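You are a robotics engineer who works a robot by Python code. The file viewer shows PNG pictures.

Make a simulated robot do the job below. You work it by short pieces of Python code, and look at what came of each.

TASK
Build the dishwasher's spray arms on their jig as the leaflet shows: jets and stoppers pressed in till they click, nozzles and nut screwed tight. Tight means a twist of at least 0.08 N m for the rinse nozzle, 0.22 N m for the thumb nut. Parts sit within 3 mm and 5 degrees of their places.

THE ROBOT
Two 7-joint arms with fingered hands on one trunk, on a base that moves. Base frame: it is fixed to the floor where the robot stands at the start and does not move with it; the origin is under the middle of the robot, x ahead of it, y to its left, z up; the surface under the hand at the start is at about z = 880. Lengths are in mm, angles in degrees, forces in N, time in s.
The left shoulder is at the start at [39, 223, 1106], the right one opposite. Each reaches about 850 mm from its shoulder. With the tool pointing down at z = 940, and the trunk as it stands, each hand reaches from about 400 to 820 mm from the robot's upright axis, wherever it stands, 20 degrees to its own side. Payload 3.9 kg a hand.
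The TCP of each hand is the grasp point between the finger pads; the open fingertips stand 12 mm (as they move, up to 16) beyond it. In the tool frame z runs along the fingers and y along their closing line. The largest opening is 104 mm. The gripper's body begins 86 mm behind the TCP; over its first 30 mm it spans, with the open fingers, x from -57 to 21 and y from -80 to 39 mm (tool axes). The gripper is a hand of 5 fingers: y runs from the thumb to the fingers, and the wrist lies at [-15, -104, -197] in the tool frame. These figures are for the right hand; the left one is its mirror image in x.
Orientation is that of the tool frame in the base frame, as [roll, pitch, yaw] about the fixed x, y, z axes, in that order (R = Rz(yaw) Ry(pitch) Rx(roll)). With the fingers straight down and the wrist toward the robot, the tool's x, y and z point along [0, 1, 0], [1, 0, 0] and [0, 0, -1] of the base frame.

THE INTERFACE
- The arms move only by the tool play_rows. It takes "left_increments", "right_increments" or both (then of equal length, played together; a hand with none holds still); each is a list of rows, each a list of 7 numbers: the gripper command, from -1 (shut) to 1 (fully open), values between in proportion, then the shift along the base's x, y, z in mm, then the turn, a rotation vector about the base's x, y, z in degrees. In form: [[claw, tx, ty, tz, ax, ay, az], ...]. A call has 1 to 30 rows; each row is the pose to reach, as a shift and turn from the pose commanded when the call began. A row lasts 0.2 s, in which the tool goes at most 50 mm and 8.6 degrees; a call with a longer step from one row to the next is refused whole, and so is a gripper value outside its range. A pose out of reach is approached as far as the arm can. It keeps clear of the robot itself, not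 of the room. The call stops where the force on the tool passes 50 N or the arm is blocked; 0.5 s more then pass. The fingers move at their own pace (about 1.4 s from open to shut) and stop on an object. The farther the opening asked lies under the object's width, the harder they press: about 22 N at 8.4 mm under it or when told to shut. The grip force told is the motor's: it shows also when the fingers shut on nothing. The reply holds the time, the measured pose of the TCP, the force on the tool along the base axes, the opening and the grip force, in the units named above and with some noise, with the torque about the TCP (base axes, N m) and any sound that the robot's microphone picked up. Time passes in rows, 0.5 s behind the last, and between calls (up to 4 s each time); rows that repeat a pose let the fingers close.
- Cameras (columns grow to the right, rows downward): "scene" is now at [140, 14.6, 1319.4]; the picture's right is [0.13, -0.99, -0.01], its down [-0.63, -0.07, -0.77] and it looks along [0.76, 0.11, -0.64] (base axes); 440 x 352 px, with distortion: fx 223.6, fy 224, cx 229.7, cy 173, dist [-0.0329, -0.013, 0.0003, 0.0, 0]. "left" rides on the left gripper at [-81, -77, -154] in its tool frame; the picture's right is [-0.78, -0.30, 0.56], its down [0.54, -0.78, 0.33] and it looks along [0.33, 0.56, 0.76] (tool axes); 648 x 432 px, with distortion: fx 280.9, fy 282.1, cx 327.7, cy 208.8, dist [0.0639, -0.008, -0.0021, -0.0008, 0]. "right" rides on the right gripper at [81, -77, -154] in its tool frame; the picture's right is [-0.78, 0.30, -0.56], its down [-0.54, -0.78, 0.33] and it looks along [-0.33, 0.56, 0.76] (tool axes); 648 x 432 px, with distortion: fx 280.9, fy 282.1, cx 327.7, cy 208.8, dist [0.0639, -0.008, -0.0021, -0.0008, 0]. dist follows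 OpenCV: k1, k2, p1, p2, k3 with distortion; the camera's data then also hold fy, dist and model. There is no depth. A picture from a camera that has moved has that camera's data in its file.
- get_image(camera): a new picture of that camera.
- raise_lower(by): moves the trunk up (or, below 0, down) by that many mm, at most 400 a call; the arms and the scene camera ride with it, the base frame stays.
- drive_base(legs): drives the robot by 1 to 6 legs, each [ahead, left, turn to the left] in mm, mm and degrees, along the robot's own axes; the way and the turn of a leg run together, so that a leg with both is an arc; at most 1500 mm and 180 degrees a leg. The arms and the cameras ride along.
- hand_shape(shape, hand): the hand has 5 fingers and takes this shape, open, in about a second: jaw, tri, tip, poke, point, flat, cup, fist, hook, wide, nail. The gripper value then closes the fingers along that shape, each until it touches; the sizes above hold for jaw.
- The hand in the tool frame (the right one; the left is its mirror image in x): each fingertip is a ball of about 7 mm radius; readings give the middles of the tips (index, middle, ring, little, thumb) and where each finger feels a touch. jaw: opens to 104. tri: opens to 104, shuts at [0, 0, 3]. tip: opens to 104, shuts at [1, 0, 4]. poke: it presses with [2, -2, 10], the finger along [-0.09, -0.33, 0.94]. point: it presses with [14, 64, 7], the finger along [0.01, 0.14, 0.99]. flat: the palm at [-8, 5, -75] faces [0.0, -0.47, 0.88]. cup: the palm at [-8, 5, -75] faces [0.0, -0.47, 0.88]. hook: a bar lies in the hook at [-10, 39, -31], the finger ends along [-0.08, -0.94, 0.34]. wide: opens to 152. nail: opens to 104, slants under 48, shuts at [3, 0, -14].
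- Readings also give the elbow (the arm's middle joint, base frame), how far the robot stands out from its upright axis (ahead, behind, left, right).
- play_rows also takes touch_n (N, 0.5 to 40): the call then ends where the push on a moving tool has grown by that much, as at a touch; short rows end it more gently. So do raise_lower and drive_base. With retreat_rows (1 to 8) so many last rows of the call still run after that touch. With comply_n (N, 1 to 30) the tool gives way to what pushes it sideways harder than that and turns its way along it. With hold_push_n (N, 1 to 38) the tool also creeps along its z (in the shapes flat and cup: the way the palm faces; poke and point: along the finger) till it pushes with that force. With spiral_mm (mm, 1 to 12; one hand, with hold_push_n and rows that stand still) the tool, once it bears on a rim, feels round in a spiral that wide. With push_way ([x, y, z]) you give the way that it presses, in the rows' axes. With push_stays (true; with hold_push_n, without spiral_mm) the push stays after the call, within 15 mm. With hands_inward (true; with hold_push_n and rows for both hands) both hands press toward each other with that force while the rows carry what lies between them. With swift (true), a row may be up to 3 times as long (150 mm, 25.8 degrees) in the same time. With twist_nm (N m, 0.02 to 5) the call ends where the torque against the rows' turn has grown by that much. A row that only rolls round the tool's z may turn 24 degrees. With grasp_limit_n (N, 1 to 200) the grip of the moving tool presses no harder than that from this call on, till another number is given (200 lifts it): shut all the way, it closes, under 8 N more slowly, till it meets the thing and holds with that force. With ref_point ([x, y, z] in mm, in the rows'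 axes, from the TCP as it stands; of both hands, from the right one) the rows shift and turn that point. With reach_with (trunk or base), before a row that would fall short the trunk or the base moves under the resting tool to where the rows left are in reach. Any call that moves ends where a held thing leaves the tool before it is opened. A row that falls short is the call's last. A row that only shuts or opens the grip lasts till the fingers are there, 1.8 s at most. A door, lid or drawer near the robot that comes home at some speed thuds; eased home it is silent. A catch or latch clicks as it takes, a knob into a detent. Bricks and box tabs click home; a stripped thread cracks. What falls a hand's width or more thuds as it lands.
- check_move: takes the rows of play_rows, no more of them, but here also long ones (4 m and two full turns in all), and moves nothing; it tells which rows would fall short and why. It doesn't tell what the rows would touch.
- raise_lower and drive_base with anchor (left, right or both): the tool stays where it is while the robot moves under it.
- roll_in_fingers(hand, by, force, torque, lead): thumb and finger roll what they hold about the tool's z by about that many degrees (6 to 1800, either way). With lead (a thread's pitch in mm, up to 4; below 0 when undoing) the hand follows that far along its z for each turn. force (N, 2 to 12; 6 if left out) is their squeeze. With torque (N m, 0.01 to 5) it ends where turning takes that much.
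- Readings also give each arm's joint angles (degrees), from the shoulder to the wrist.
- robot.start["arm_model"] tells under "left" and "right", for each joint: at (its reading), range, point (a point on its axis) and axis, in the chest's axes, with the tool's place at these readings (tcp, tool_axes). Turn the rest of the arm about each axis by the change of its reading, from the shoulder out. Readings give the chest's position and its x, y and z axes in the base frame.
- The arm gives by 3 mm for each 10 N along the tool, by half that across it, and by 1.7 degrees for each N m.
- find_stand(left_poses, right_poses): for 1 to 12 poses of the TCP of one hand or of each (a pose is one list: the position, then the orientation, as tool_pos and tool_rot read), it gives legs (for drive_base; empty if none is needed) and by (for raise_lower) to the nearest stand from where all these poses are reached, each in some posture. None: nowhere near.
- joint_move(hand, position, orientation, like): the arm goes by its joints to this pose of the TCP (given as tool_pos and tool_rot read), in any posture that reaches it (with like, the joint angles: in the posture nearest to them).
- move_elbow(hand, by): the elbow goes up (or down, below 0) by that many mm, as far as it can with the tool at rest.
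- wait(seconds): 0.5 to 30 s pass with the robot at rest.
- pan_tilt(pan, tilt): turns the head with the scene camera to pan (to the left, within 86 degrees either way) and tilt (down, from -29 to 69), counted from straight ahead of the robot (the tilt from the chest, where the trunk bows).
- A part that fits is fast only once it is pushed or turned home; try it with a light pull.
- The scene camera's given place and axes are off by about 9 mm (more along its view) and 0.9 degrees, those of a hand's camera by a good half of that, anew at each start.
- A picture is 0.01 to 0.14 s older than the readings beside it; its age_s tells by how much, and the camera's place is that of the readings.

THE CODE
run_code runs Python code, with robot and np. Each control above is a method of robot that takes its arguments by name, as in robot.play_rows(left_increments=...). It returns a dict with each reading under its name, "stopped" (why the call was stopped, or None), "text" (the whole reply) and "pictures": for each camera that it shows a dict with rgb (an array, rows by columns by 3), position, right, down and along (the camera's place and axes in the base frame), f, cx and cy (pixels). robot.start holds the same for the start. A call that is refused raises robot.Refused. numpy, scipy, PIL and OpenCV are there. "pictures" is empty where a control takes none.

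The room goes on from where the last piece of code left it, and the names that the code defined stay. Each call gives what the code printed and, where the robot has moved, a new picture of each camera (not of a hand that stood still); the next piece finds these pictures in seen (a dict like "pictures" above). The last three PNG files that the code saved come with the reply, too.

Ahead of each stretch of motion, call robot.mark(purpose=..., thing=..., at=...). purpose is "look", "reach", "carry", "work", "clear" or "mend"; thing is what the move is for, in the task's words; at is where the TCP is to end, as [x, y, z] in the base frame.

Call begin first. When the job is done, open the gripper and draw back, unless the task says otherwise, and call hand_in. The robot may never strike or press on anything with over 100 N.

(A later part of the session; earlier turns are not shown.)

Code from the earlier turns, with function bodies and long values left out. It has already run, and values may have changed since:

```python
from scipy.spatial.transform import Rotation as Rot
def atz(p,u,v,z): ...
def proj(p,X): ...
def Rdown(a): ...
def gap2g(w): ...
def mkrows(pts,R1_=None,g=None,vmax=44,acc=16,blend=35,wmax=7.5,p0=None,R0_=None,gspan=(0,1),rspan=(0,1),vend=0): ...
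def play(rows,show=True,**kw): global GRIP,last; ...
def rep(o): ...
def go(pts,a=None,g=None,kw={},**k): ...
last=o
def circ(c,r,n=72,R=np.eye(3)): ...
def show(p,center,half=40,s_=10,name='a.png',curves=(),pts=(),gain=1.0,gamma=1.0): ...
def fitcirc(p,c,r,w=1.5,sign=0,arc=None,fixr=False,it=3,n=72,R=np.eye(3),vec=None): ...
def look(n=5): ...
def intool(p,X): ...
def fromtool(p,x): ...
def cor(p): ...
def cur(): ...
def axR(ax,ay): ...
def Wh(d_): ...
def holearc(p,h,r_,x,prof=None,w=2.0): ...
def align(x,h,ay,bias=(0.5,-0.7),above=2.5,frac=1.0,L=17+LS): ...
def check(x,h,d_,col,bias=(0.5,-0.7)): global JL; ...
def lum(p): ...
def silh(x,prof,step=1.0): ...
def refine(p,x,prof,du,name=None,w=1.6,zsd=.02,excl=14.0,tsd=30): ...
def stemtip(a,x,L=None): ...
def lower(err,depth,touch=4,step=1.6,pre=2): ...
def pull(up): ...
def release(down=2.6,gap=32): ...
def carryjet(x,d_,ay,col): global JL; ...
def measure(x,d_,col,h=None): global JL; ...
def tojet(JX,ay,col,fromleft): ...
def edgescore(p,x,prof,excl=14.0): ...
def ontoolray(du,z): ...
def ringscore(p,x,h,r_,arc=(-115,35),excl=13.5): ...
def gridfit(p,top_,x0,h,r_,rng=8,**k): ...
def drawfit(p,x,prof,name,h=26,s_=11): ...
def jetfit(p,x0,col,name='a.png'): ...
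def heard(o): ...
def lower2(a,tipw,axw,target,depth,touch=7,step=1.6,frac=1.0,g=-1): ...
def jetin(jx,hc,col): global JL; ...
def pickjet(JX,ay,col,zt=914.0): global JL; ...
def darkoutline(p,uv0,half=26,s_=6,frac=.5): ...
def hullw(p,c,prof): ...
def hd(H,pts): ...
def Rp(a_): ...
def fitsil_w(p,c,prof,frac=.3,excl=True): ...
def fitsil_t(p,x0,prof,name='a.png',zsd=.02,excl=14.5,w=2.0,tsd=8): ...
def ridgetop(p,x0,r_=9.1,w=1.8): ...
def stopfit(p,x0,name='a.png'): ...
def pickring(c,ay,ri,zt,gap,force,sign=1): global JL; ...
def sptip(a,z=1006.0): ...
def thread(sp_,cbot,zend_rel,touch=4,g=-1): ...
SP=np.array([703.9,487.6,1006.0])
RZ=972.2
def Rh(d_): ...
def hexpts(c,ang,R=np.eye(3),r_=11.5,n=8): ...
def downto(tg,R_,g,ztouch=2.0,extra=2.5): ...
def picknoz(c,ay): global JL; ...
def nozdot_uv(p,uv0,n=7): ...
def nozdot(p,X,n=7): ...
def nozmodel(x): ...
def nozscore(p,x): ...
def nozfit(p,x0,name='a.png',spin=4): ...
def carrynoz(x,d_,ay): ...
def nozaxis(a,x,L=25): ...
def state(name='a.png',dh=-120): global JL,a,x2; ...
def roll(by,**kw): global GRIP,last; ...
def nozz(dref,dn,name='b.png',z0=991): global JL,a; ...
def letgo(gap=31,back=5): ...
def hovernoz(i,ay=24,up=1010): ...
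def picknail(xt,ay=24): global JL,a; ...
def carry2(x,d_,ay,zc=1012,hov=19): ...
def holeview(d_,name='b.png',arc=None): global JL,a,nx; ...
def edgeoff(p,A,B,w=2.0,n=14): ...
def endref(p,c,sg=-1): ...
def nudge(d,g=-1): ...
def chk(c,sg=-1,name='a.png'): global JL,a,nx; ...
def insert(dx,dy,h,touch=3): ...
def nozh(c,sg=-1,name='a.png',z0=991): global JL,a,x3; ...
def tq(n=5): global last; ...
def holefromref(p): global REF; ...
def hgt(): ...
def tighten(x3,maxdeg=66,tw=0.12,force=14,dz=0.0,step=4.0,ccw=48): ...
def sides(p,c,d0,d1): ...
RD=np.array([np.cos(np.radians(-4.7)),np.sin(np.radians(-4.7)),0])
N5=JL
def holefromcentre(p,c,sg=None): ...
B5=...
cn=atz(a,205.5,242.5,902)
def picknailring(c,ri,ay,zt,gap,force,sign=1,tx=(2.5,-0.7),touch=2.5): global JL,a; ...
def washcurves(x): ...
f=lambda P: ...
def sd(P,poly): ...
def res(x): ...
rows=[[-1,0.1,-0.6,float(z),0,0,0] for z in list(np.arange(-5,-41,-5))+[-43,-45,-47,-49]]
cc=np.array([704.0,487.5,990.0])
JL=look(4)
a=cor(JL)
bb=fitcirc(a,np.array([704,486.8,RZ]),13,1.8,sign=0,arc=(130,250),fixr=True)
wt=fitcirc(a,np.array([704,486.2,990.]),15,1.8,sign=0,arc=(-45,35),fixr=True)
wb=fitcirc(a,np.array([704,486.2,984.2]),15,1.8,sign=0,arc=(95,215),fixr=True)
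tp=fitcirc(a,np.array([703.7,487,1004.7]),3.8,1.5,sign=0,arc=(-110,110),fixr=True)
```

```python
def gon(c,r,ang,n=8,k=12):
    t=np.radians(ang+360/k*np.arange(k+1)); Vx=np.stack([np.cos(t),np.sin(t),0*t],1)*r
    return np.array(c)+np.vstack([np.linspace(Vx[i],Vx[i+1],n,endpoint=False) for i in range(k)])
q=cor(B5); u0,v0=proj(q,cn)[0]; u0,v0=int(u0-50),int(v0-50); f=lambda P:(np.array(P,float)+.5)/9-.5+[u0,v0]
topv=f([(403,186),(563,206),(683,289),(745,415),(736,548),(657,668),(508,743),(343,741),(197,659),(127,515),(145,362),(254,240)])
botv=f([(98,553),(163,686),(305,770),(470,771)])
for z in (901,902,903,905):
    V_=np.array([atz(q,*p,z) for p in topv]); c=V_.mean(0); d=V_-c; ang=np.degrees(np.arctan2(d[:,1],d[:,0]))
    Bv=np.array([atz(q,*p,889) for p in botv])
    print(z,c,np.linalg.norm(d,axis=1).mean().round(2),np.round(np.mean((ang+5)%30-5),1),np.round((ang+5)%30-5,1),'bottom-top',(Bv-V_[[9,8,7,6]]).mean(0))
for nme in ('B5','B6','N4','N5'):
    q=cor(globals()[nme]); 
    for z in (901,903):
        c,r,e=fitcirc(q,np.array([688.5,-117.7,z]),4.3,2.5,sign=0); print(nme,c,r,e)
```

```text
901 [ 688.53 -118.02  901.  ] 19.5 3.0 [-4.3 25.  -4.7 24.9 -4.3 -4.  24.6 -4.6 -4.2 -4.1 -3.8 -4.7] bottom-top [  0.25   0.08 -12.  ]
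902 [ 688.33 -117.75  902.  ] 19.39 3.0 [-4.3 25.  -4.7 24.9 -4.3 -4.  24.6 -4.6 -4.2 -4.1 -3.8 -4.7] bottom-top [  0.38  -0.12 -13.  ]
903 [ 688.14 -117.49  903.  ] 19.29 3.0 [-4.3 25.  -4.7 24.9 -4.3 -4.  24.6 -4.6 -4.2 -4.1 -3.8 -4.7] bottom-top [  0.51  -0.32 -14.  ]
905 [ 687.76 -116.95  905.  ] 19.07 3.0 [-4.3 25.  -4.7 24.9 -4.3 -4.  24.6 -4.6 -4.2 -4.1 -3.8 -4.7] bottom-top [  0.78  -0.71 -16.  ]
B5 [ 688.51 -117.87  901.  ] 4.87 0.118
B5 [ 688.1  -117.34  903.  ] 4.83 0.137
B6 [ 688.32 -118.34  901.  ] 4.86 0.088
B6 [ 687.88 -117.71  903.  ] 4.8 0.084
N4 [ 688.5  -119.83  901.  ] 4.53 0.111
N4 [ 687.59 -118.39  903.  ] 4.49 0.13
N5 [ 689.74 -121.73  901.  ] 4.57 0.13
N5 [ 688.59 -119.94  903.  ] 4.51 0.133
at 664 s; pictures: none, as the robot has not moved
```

```python
cn=np.array([688.1,-117.6,903.]); AN=10.5
tg=cn-Rdown(AN)@np.array([2.0,-0.7,0]); tg[2]=921; t,R=cur()
rows=mkrows([[t[0],t[1],1030],[tg[0],tg[1]+25,1000],tg],Rdown(AN),gap2g(47),blend=[20,55],rspan=(.15,.85),gspan=(0,.15)); rv=Rot.from_matrix(Rdown(AN)@R.T).as_rotvec(degrees=True)
r=robot.check_move(right_increments=rows+[[0,*map(float,tg-t-[0,0,37]),*map(float,rv)]]); print(r['text'][:300])
if r['text'].startswith('every'):
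    robot.mark(purpose='clear',thing='brass washer',at=[706,485.5,1025])
    play([[gap2g(27),0,0.2,0.3,0,0,0],[gap2g(34),0,0.2,1.0,0,0,0],[gap2g(38),0,0.2,4,0,0,0]],show=False); print(last['right_finger_gap'],last.get('right_touch'),last['right_wrist_force'])
    JL=look(3); W1=JL; a=cor(JL); show(a,cc,(32,32),14,'b.png',curves=[circ(np.array([704,486.5,990]),15)],gamma=.7)
    robot.mark(purpose='reach',thing='thumb nut',at=[689,-120,885]); t,R=cur()
    o=go([[t[0],t[1],1030],[tg[0],tg[1]+25,1000],tg],AN,g=gap2g(47),blend=[20,55],rspan=(.15,.85),gspan=(0,.15))
    JL=look(4); a=cor(JL); U1=JL; print(a['T'])
    show(a,cn,(45,45),10,'a.png',curves=[gon(cn,19.2,-4.5,3),gon(cn-[0,0,14],19.2,-4.5,3),circ(cn,4.7)],gamma=.5);
```

```text
every row is in reach
right fingertips at the last pose, as now bent (base frame): [[705.0, -112.0, 898.0], [688.0, -126.0, 943.0], [688.0, -144.0, 950.0], [690.0, -156.0, 954.0], [668.0, -120.0, 898.0]]
37.7 None [-0.5, 0.5, -0.2]
time: 670.2 | tool_pos: [689.5, -118.4, 920.5] | tool_rot: [179.8, 0.0, 100.7] | wrist_force: [-0.2, -0.2, -0.1] | ft_torque: [0.01, -0.01, -0.02] | finger_gap: 48.8 | gripper_force: 0.0 | shape: nail | fingertips: [[0.5, 31.4, -14.2], [-8.0, -3.7, -47.6], [-24.3, -7.8, -55.0], [-35.9, -8.9, -61.9], [1.3, -30.4, -13.5]] | joint angles: [81.8, 124.3, -83.1, 107.1, 94.5, -46.3, 2.3] | elbow: [291.3, -195.0, 1150.1] | right joints allow a turn about the tool's z of: [120.0, -110.0]
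[ 688.97 -118.26  920.28]
at 670 s; pictures: scene, right, b.png, a.png
```

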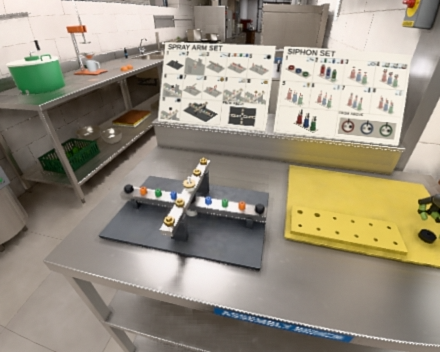

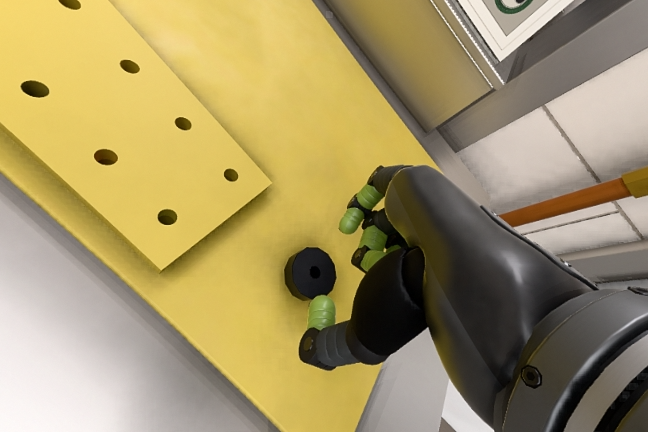

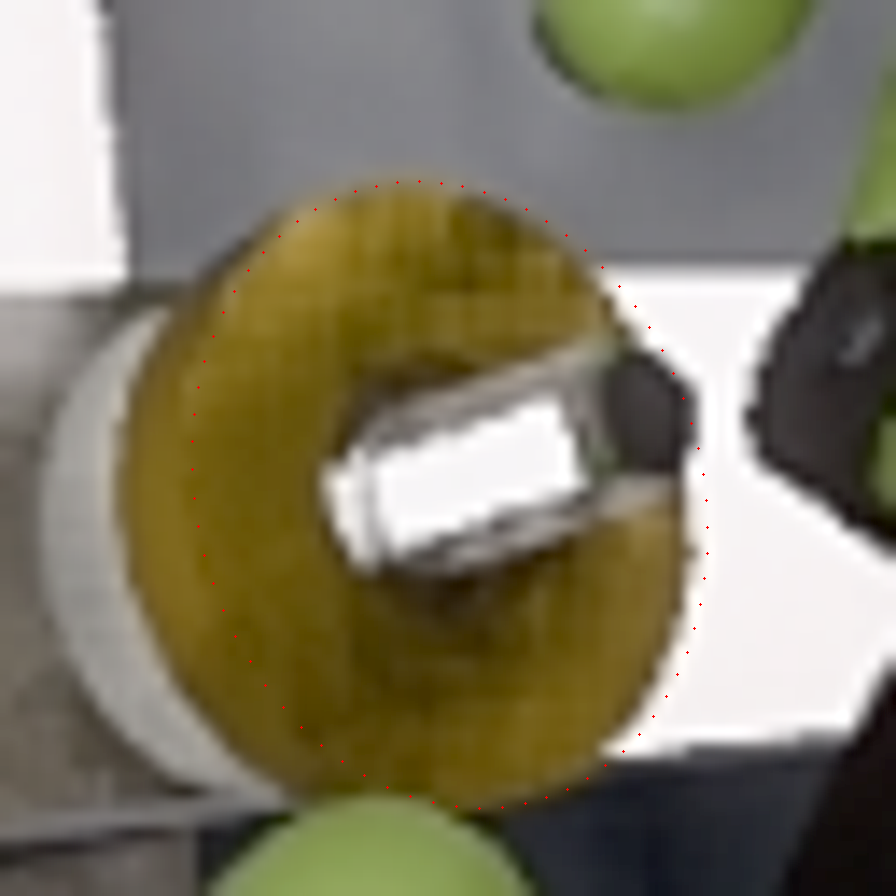

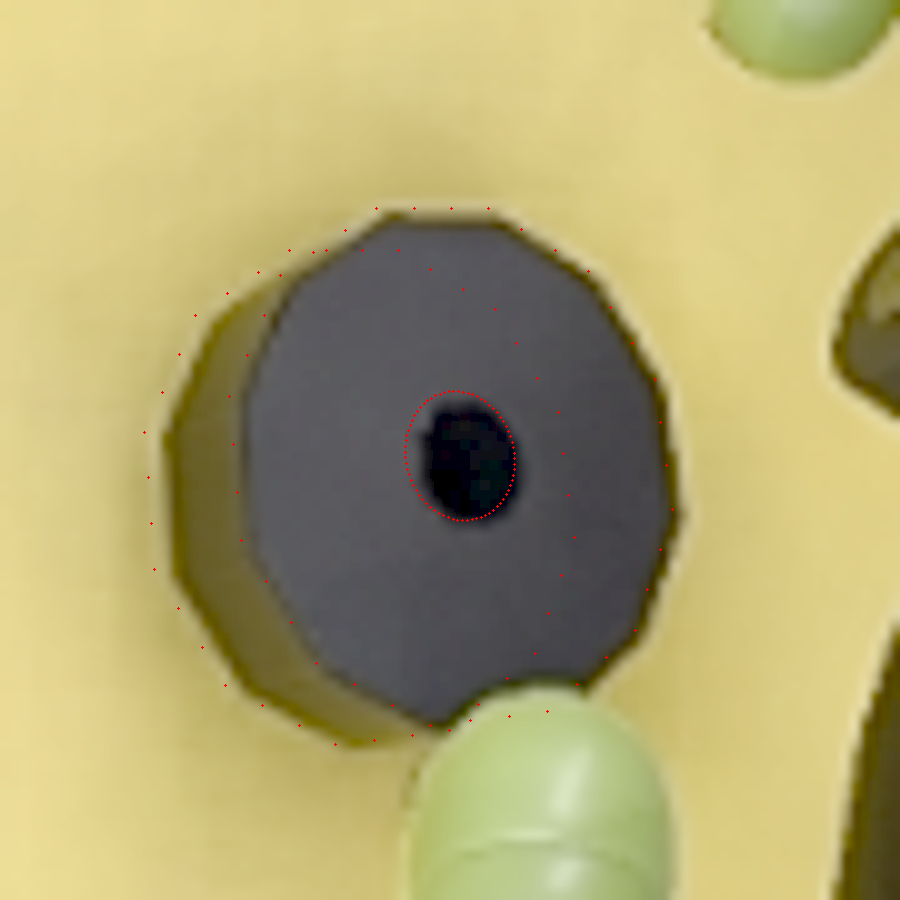

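```python
c,r,e=fitcirc(a,atz(a,*(proj(a,cn)[0]+[1.0,0.5]),901.2),4.5,1.5,sign=1); print(c,r,e,intool(a,c)); cn=c
show(a,cn,(45,45),10,'b.png',curves=[gon(cn,19.3,-4.5,3),gon(cn-[0,0,12.2],19.3,-4.5,3),circ(cn,r)],gamma=.5)
ux=picknailring(cn,r,AN,884.6,47,10,tx=(1.8,-0.5))
```

```text
[ 689.08 -119.36  901.2 ] 4.61 0.085 [-1.07 -0.18 19.08]
time: 672.8 | tool_pos: [690.2, -121.8, 884.4] | tool_rot: [-179.8, 0.0, 100.3] | wrist_force: [0.9, 1.1, 1.1] | ft_torque: [0.01, 0.0, -0.01] | finger_gap: 48.8 | gripper_force: 0.1 | shape: nail | fingertips: [[0.5, 31.4, -14.2], [-7.7, -3.7, -46.8], [-24.3, -7.8, -55.0], [-35.9, -8.9, -61.9], [1.3, -30.4, -13.5]] | touch: [-, [-8.3, 9.2, -23.2], -, -, -] | joint angles: [81.3, 123.0, -89.2, 106.1, 92.6, -40.4, 2.8] | elbow: [299.8, -197.2, 1148.8] | right joints allow a turn about the tool's z of: [130.0, -130.0]
down [ 689.54 -121.77  884.26] [ 689.66 -119.86  901.2 ] 4.52 0.213 [  1.85   0.42 -16.94]
CHECK
at 673 s; pictures: scene, right, b.png
```

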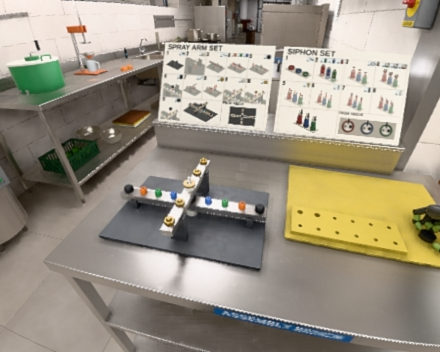

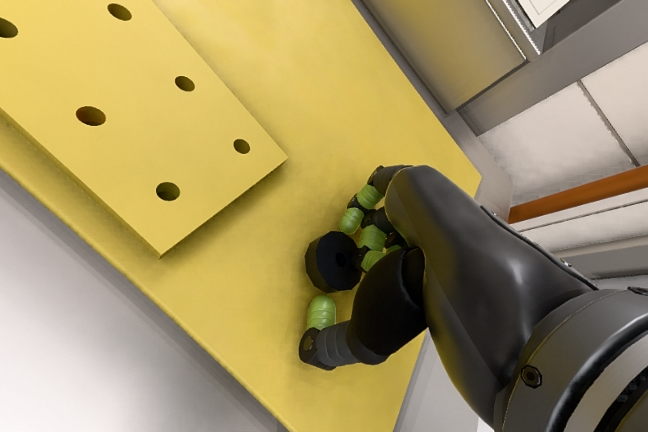

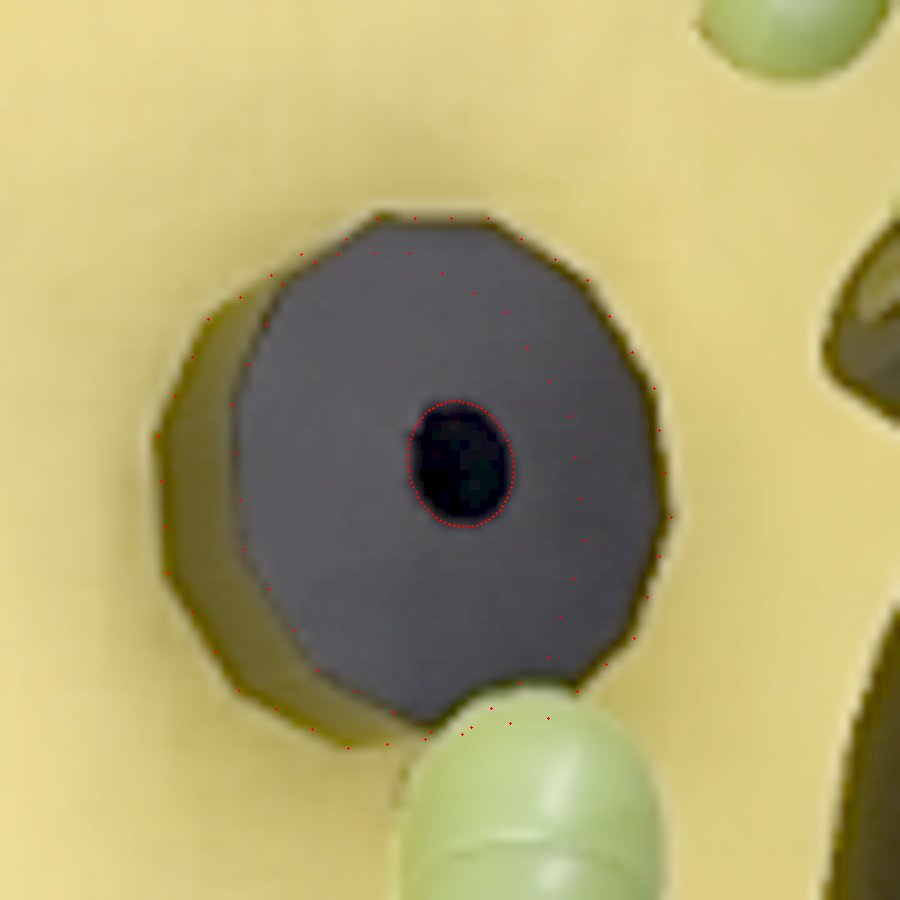

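```python
JL=look(5); a=cor(JL)
show(a,cn,(50,50),9,'a.png',curves=[gon(cn+[0.5,-0.5,0],19.3,-4.5,3),gon(cn+[0.5,-0.5,-12.2],19.3,-4.5,3),circ(cn+[0.5,-0.5,0],4.6)],pts=[fromtool(a,np.array([-8.3,9.2,-23.2]))],gamma=.45)
o=robot.wait(seconds=0.5); last=o; rep(o)
```

```text
time: 673.9 | tool_pos: [690.5, -121.8, 884.5] | tool_rot: [-179.8, 0.0, 100.3] | wrist_force: [0.6, 0.1, 0.3] | mean force: [0.03, -0.33, 0.15] | ft_torque: [-0.01, -0.02, 0.01] | finger_gap: 48.7 | gripper_force: 0.0 | shape: nail | fingertips: [[0.5, 31.4, -14.2], [-8.5, -3.7, -47.3], [-24.3, -7.8, -55.0], [-35.9, -8.9, -61.9], [1.3, -30.4, -13.5]] | joint angles: [81.2, 123.0, -89.1, 106.1, 92.6, -40.4, 2.8] | elbow: [297.5, -195.1, 1149.0]
at 674 s; pictures: scene, a.png
```

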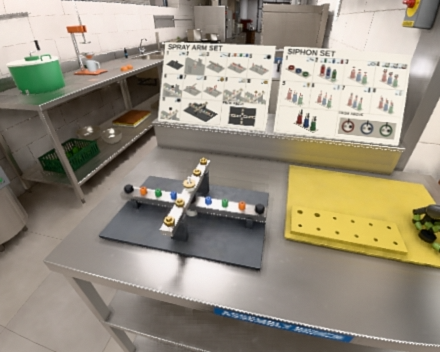

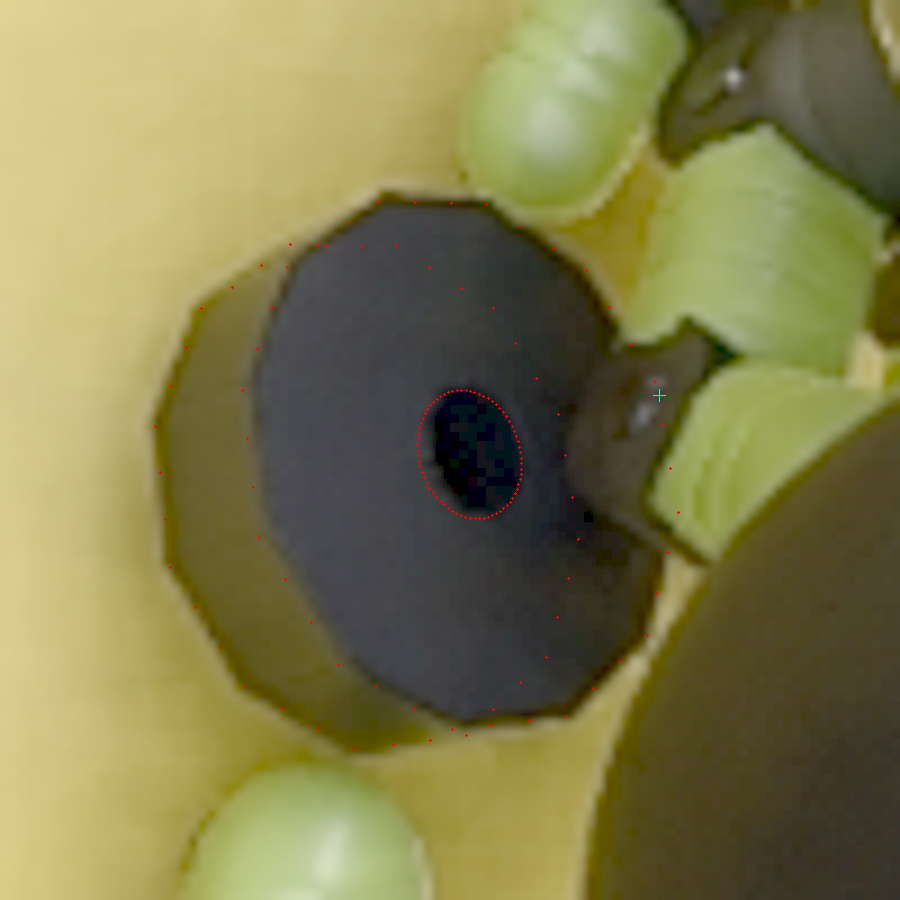

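```python
cn2=cn+[0.6,-0.5,0]; e=intool(a,cn2); print(e)
d=a['TR']@np.array([e[0]-1.8,e[1]+0.3,0])*0.7; d[2]=1.8; d=[float(v) for v in d]
o=play([[gap2g(42),*d,0,0,0],[gap2g(36),*d,0,0,0]]+[[-1,*d,0,0,0]]*3,grasp_limit_n=10)
JL=look(5); a=cor(JL); c2,r2,er=fitcirc(a,cn2,4.6,2.0,sign=1); ux=intool(a,c2); print(a['T'],c2,r2,er,ux)
show(a,c2,(50,50),9,'a.png',curves=[gon(c2,19.3,-4.5,3),gon(c2+[0,0,-12.2],19.3,-4.5,3),circ(c2,4.6)],gamma=.45);
```

```text
[  1.81   0.34 -16.93]
time: 675.9 | tool_pos: [689.5, -120.8, 884.9] | tool_rot: [-179.8, 0.0, 100.3] | wrist_force: [-0.5, 0.5, -0.1] | mean force: [-0.02, -0.04, 0.24] | ft_torque: [0.0, 0.02, 0.02] | finger_gap: 32.1 | gripper_force: 10.3 | shape: nail | fingertips: [[2.2, 21.7, -14.7], [-7.5, -3.4, -58.4], [-24.6, -5.8, -64.9], [-37.0, -6.0, -70.9], [1.9, -22.8, -15.5]] | touch: [[2.1, 18.2, -14.9], -, -, -, [2.7, -19.1, -15.0]] | joint angles: [81.2, 123.0, -88.9, 106.1, 92.7, -40.6, 2.8] | elbow: [297.5, -195.1, 1149.0] | right joints allow a turn about the tool's z of: [130.0, -130.0]
[ 690.25 -120.69  885.02] [ 690.58 -121.68  901.2 ] 5.78 0.076 [ -1.03   0.09 -16.18]
at 676 s; pictures: scene, right, a.png
```

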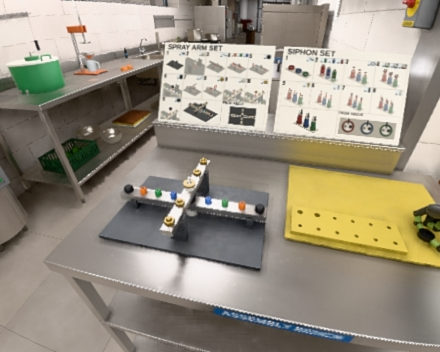

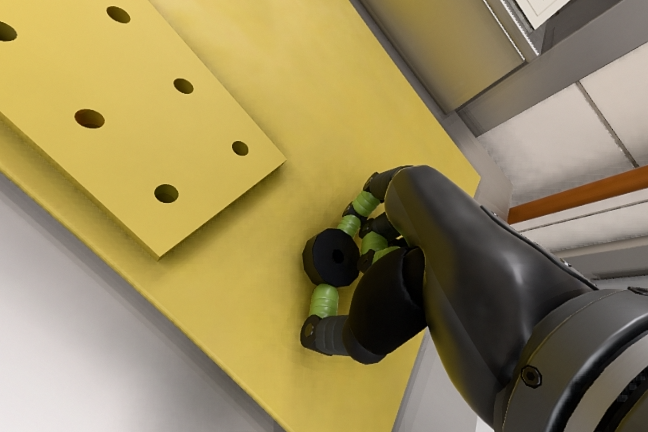

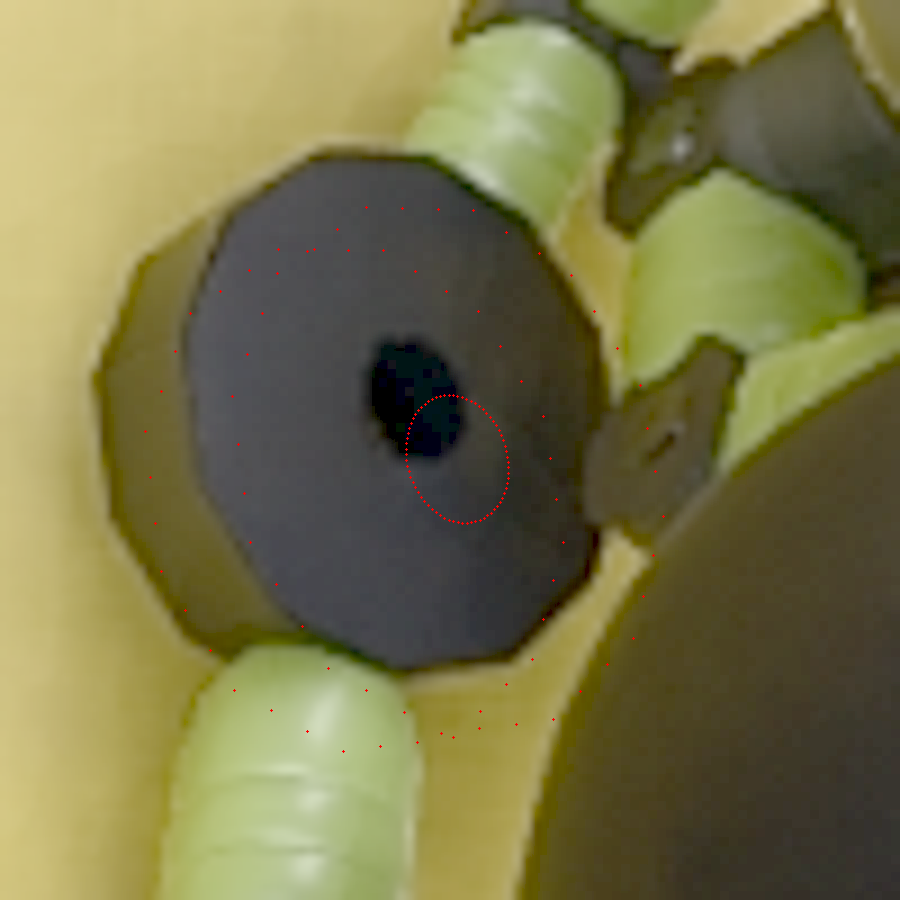

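```python
U2=JL; rays=[]
for nme,guess in (('B5',None),('B6',None),('N4',None),('N5',None),('U1',None)):
    q=cor(globals()[nme]); c,r,e=fitcirc(q,{'U1':cn}.get(nme,np.array([688.3,-118.0,901.2]) if nme[0]=='B' else np.array([688.0,-119,903.])),4.6,2.0,sign=1 if nme=='U1' else 0)
    o_=q['position']; d_=(c-o_)/np.linalg.norm(c-o_); rays.append((o_,d_)); print(nme,c,r,e,d_)
A_=sum(np.eye(3)-np.outer(d,d) for o,d in rays); b_=sum((np.eye(3)-np.outer(d,d))@o for o,d in rays); P_=np.linalg.solve(A_,b_); print(P_,[np.linalg.norm(np.cross(P_-o,d)).round(2) for o,d in rays])
u0,v0=proj(a,c2)[0]; uv=np.array([int(u0-50),int(v0-50)])+(np.array([415,398])+.5)/9-.5
for z in (905,906,907,908):
    c,r,e=fitcirc(a,atz(a,*uv,z),4.4,1.2,sign=1); print(z,c,r,e,intool(a,c))
c3=fitcirc(a,atz(a,*uv,907),4.4,1.2,sign=1)[0]
show(a,c3,(50,50),9,'a.png',curves=[gon(c3,18.7,-4.5,3),gon(c3+[0,0,-12],18.7,-4.5,3),circ(c3,4.4)],gamma=.45);
q=cor(N5); show(q,P_,(50,50),9,'b.png',gamma=.45);
```

```text
B5 [ 688.44 -117.83  901.2 ] 4.86 0.11 [ 0.18 -0.25 -0.95]
B6 [ 688.26 -118.29  901.2 ] 4.86 0.098 [ 0.21 -0.28 -0.93]
N4 [ 687.58 -118.42  903.  ] 4.48 0.105 [ 0.35 -0.54 -0.76]
N5 [ 688.62 -119.95  903.  ] 4.53 0.141 [ 0.39 -0.61 -0.69]
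U1 [ 689.09 -119.35  901.2 ] 4.62 0.093 [ 0.43 -0.33 -0.84]
[ 687.13 -117.22  905.34] [np.float64(0.71), np.float64(0.26), np.float64(0.62), np.float64(0.51), np.float64(0.54)]
905 [ 689.45 -114.81  905.  ] 4.54 0.117 [  5.93   0.2  -19.98]
906 [ 688.81 -114.36  906.  ] 4.53 0.113 [  6.49  -0.35 -20.98]
907 [ 688.17 -113.91  907.  ] 4.47 0.129 [  7.05  -0.9  -21.98]
908 [ 687.55 -113.46  908.  ] 4.45 0.106 [  7.6   -1.44 -22.98]
at 676 s; pictures: a.png, b.png
```

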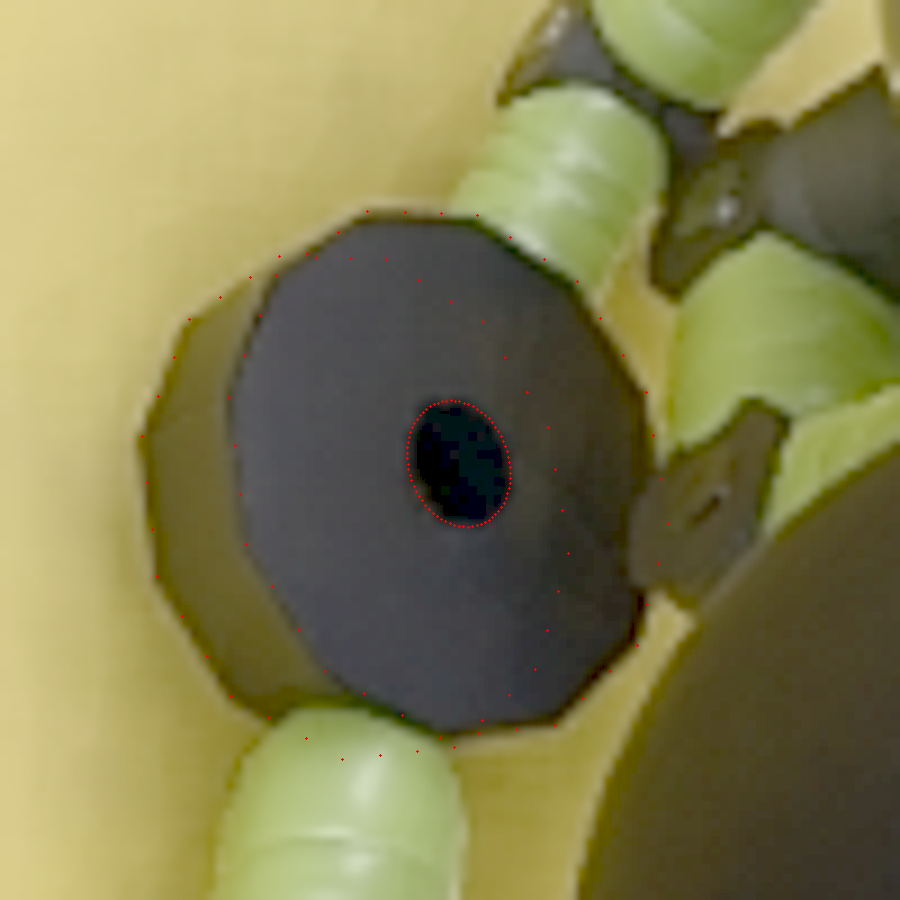

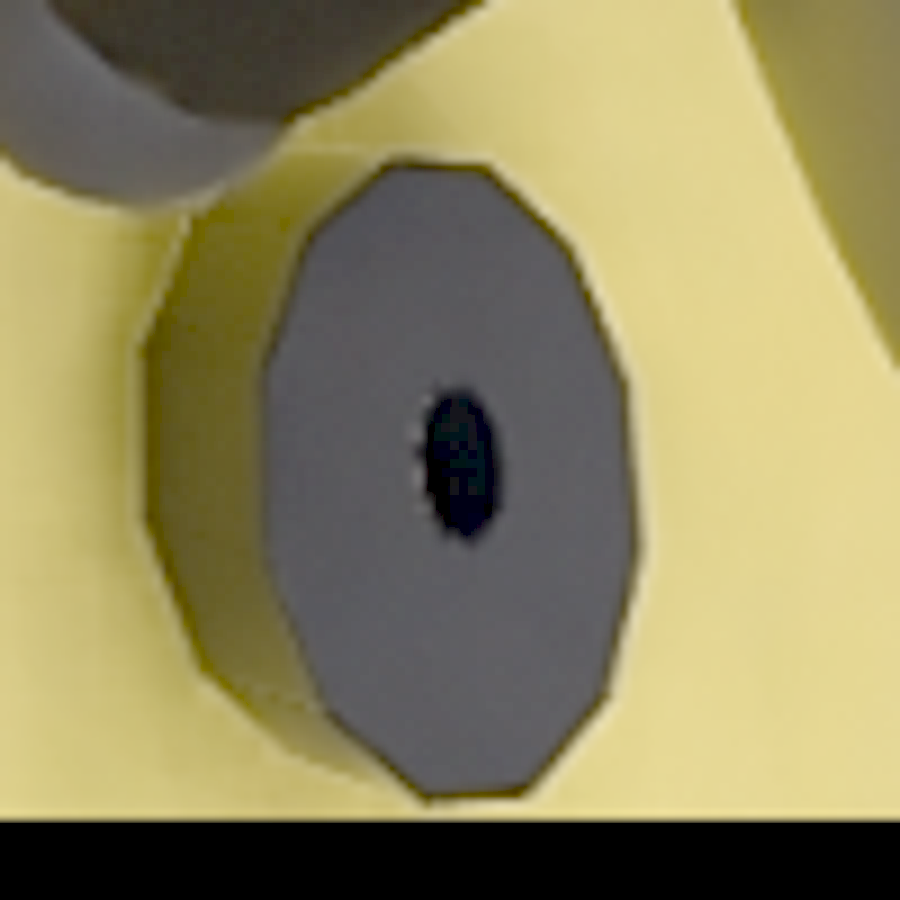

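```python
c3=fitcirc(a,atz(a,*uv,906.3),4.5,1.2,sign=1)[0]; ux=intool(a,c3); print(ux)
def nutcurves(x,r=18.8,h=12):
    R=axR(x[3],x[4]); t=np.radians(x[5]+30*np.arange(13)); Vx=np.stack([np.cos(t),np.sin(t),0*t],1)*r
    G=np.vstack([np.linspace(Vx[i],Vx[i+1],4,endpoint=False) for i in range(12)])@R.T
    t=np.linspace(0,2*np.pi,36,endpoint=False); C=np.stack([np.cos(t),np.sin(t),0*t],1)@R.T
    return x[:3]+G, x[:3]+R[:,2]*h+G, x[:3]+C*4.5
def nutshow(x,name='a.png'):
    show(a,fromtool(a,x[:3]),(50,50),9,name,curves=[np.array([fromtool(a,p) for p in c]) for c in nutcurves(x)],gamma=.45)
robot.mark(purpose='carry',thing='thumb nut',at=[707,484,992])
o=play([[-1,0,0,float(z),0,0,0] for z in (6,14,24,32)])
JL=look(5); a=cor(JL); c2,r2,er=fitcirc(a,fromtool(a,ux),4.5,1.5,sign=1); print(intool(a,c2),r2,er)
un=np.r_[intool(a,c2),0,0,15]; nutshow(un)
```

```text
[  6.67  -0.51 -21.28]
time: 677.1 | tool_pos: [689.5, -121.9, 918.3] | tool_rot: [-179.8, 0.1, 100.2] | wrist_force: [0.7, 0.3, 0.1] | ft_torque: [0.03, 0.01, 0.02] | finger_gap: 31.9 | gripper_force: 10.0 | shape: nail | fingertips: [[2.2, 21.7, -14.7], [-8.2, -1.8, -59.1], [-25.0, -3.4, -65.8], [-37.0, -6.0, -70.9], [1.9, -22.8, -15.5]] | touch: [[1.8, 18.5, -14.7], -, -, -, [2.0, -20.0, -15.3]] | joint angles: [80.7, 124.1, -83.0, 106.2, 95.1, -45.9, 2.1] | elbow: [294.7, -196.0, 1154.7] | right joints allow a turn about the tool's z of: [120.0, -110.0]
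[  6.74  -0.74 -21.28] 4.51 0.133
at 677 s; pictures: scene, right, a.png
```

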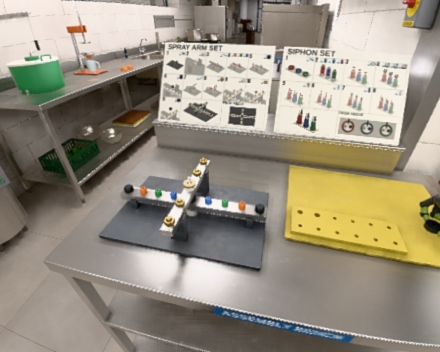

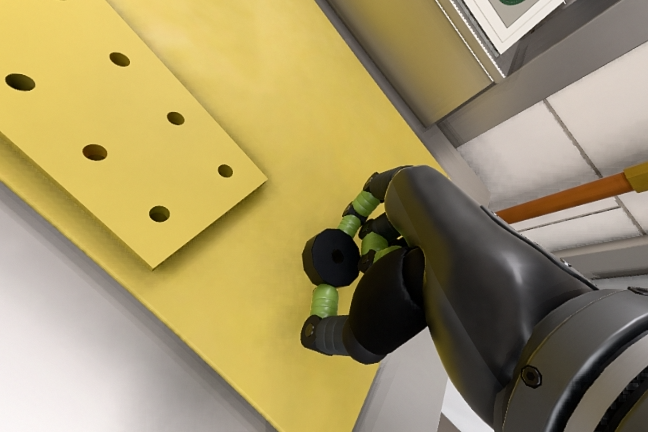

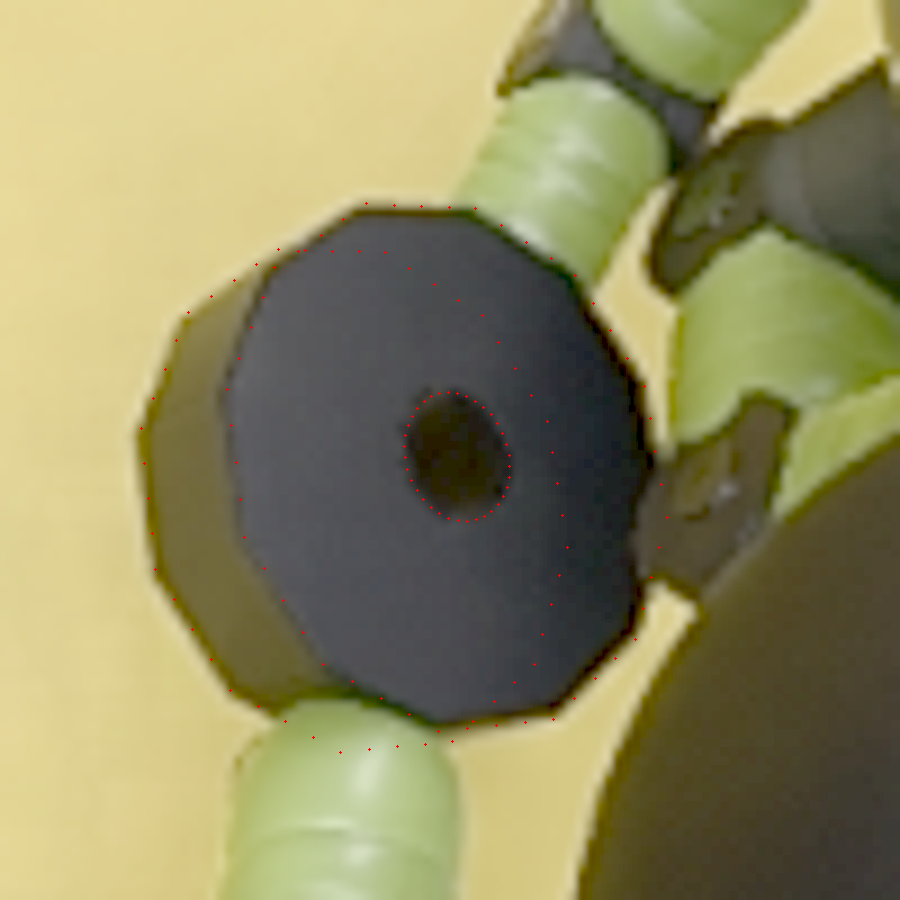

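```python
AY=55; SPm=np.array([703.8,487.2,1004.7])
tg=np.r_[SPm[:2],0]-Rdown(AY)@np.r_[un[:2],0]; tg[2]=1029; t,R=cur()
o=go([[t[0]+3,t[1]+90,1037],[tg[0]-2,tg[1]-60,1037],tg],AY,blend=[80,30],rspan=(.08,.88),vmax=42,acc=13)
JL=look(5); a=cor(JL); U3=JL; c2,r2,er=fitcirc(a,fromtool(a,un[:3]),4.5,1.5,sign=1); print(a['T'],c2,intool(a,c2),r2,er)
un[:3]=intool(a,c2); nutshow(un)
show(a,np.r_[SP[:2],995],(36,30),13,'b.png',curves=[circ(SPm,3.8),circ(np.r_[SPm[:2],990],15),circ(np.r_[SPm[:2],RZ],13)],gamma=.7);
```

```text
time: 681.4 | tool_pos: [711.4, 486.9, 1027.7] | tool_rot: [179.8, -0.3, 145.2] | wrist_force: [-0.1, 0.2, 0.1] | ft_torque: [-0.01, 0.01, 0.0] | finger_gap: 31.9 | gripper_force: 10.3 | shape: nail | fingertips: [[2.2, 21.7, -14.7], [-8.2, -1.8, -59.1], [-25.0, -3.4, -65.8], [-37.0, -6.0, -70.9], [1.9, -22.8, -15.5]] | touch: [[1.9, 18.0, -15.1], -, -, -, [2.3, -17.5, -15.3]] | joint angles: [87.3, 32.4, -55.7, 91.8, 65.7, -86.4, 25.7] | elbow: [621.8, 130.3, 1078.1] | right joints allow a turn about the tool's z of: [140.0, -100.0]
[ 711.32  486.68 1027.3 ] [ 705.81  490.01 1048.61] [  6.53  -0.33 -21.28] 4.77 0.16
at 681 s; pictures: scene, right, left, a.png, b.png
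```

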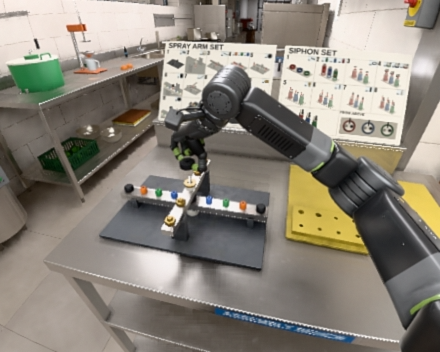

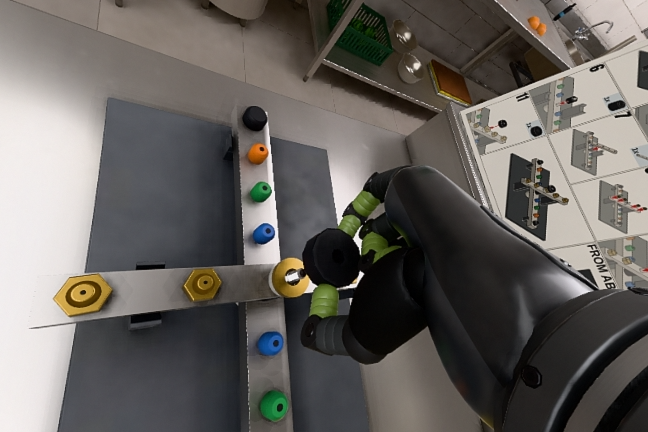

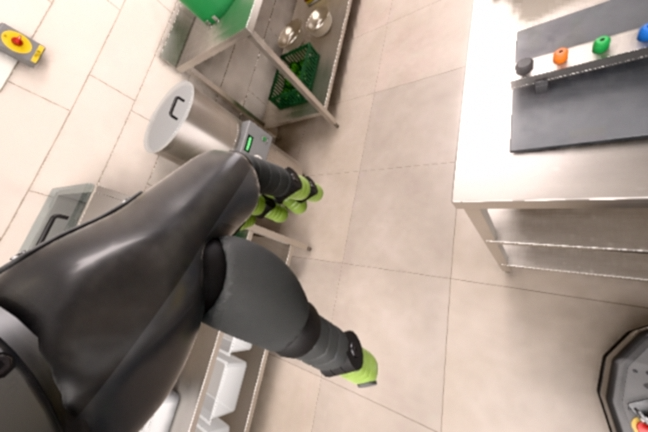

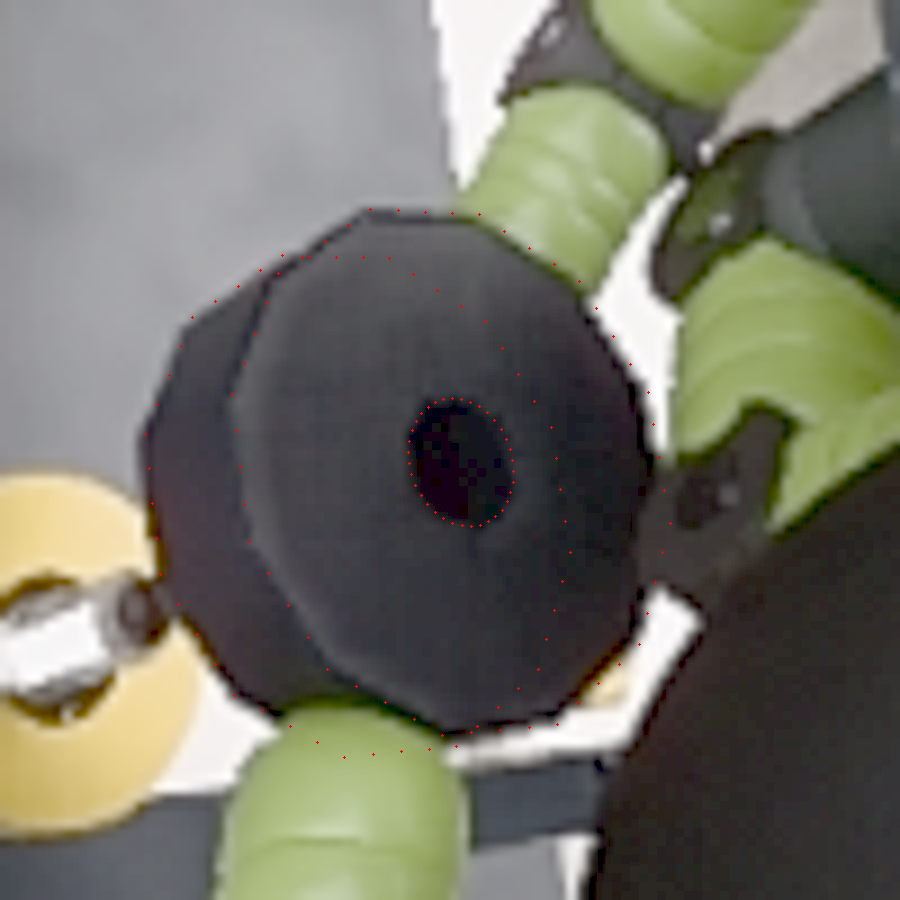

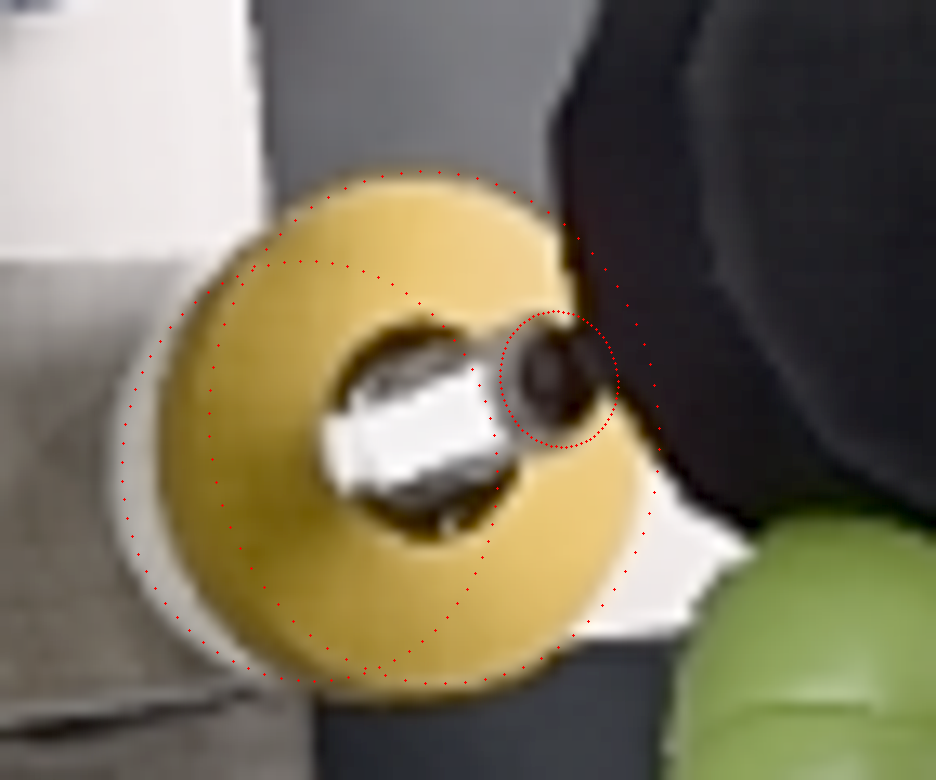

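```python
print(last['left_tool_pos'],last['chest position'])
def dots(p):
    out=[]
    for d_ in (-62,-120):
        c=np.r_[(np.array([703,487.5,0])+RD*d_)[:2],989.4]; uv=nozdot(p,c,9); c=atz(p,*uv,989.4)
        c,r,e=fitcirc(p,c,1.2,0.8,sign=1); out.append(c)
    return out
def zfix(p):
    d1,d2=dots(p); L=np.linalg.norm(d1-d2); H=p['position'][2]-989.4; dz=H*(58/L-1)
    q=dict(p); q['position']=p['position']+[0,0,dz]; q['T']=p['T']+[0,0,dz]; return q,dz,dots(q)
for P_ in (W1,U3):
    q=cor(P_); q2,dz,(d1,d2)=zfix(q); print('dz',round(dz,2),d1,d2,q['position'])
    for qq in (q,q2):
        d1,d2=dots(qq)
        tp=fitcirc(qq,np.array([703.0,487.2,1004.8]),3.8,1.3,sign=0,arc=(-120,120),fixr=True)
        bb=fitcirc(qq,np.array([703,487.2,RZ]),13,1.5,sign=0,arc=(135,235),fixr=True)
        wh=fitcirc(qq,np.array([703.3,486.8,990]),6.5,1.5,sign=1,fixr=True)
        print('  tip',tp[0]-d1,tp[2],'bush',bb[0]-d1,bb[2],'washer',wh[0]-d1,wh[2])
show(q2,np.r_[SP[:2],995],(26,20),18,'b.png',curves=[circ(tp[0],3.8),circ(wh[0],6.5),circ(bb[0],13)],gamma=.7);
```

```text
[318.1, 781.4, 1270.6] [149.6, 306.4, 1110.8]
dz 0.35 [641.21 492.56 989.4 ] [583.41 497.32 989.4 ] [ 591.21  471.38 1148.13]
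  tip [62.77 -4.91 15.4 ] 0.084 bush [ 62.59  -5.49 -17.2 ] 0.027 washer [62.17 -5.94  0.6 ] 0.076
  tip [62.57 -5.82 15.4 ] 0.045 bush [ 62.68  -5.52 -17.2 ] 0.02 washer [62.31 -5.92  0.6 ] 0.055
dz -0.29 [640.33 492.88 989.4 ] [582.53 497.59 989.4 ] [ 597.31  470.43 1190.97]
  tip [61.85 -5.8  15.4 ] 0.126 bush [ 62.71  -5.52 -17.2 ] 0.094 washer [62.33 -6.07  0.6 ] 0.028
  tip [61.75 -5.8  15.4 ] 0.108 bush [ 62.66  -5.51 -17.2 ] 0.09 washer [62.22 -6.07  0.6 ] 0.081
at 681 s; pictures: b.png
```

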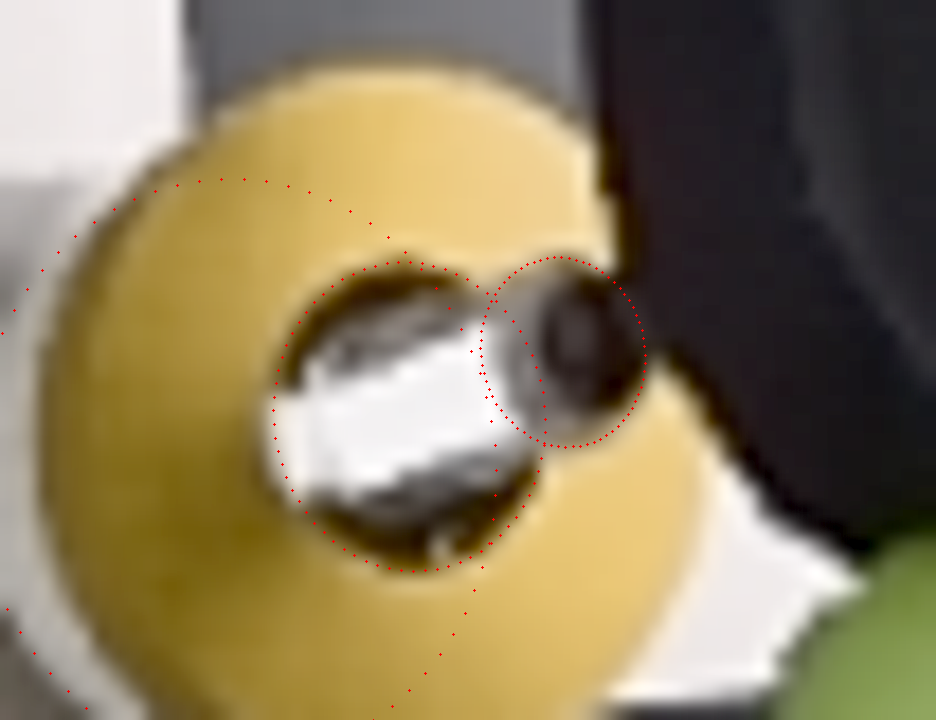

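```python
OFF=np.array([62.35,-5.75,0]); un[:3]=[6.65,-0.5,-21.3]
def nutchk(name='a.png'):
    global JL,a
    JL=look(5); a=cor(JL); q2,dz,(d1,d2)=zfix(a); sp=d1+OFF
    c2,r2,er=fitcirc(q2,fromtool(q2,un[:3]),4.6,1.5,sign=1); x=intool(q2,c2)
    print('T',q2['T'],'dz',round(dz,2),'sp',sp[:2],'nut',c2,x,r2,er,'off',(c2-sp)[:2],'model off',(fromtool(q2,un[:3])-sp)[:2])
    if name: nutshow(np.r_[x,un[3:]],name)
    return c2-sp
d=np.array([-2.0,-1.9,-23.0])
o=play([[-1,*[float(v) for v in d*np.array([min(1,f*1.5),min(1,f*1.5),f])],0,0,0] for f in (.2,.5,.8,.95,1,1)],show=False)
off=nutchk()
```

```text
T [ 707.74  483.68 1005.  ] dz -0.41 sp [702.78 487.7 ] nut [ 702.13  486.95 1026.32] [  6.55  -0.42 -21.3 ] 4.74 0.166 off [-0.66 -0.75] model off [-0.78 -0.76]
at 683 s; pictures: scene, right, a.png
```

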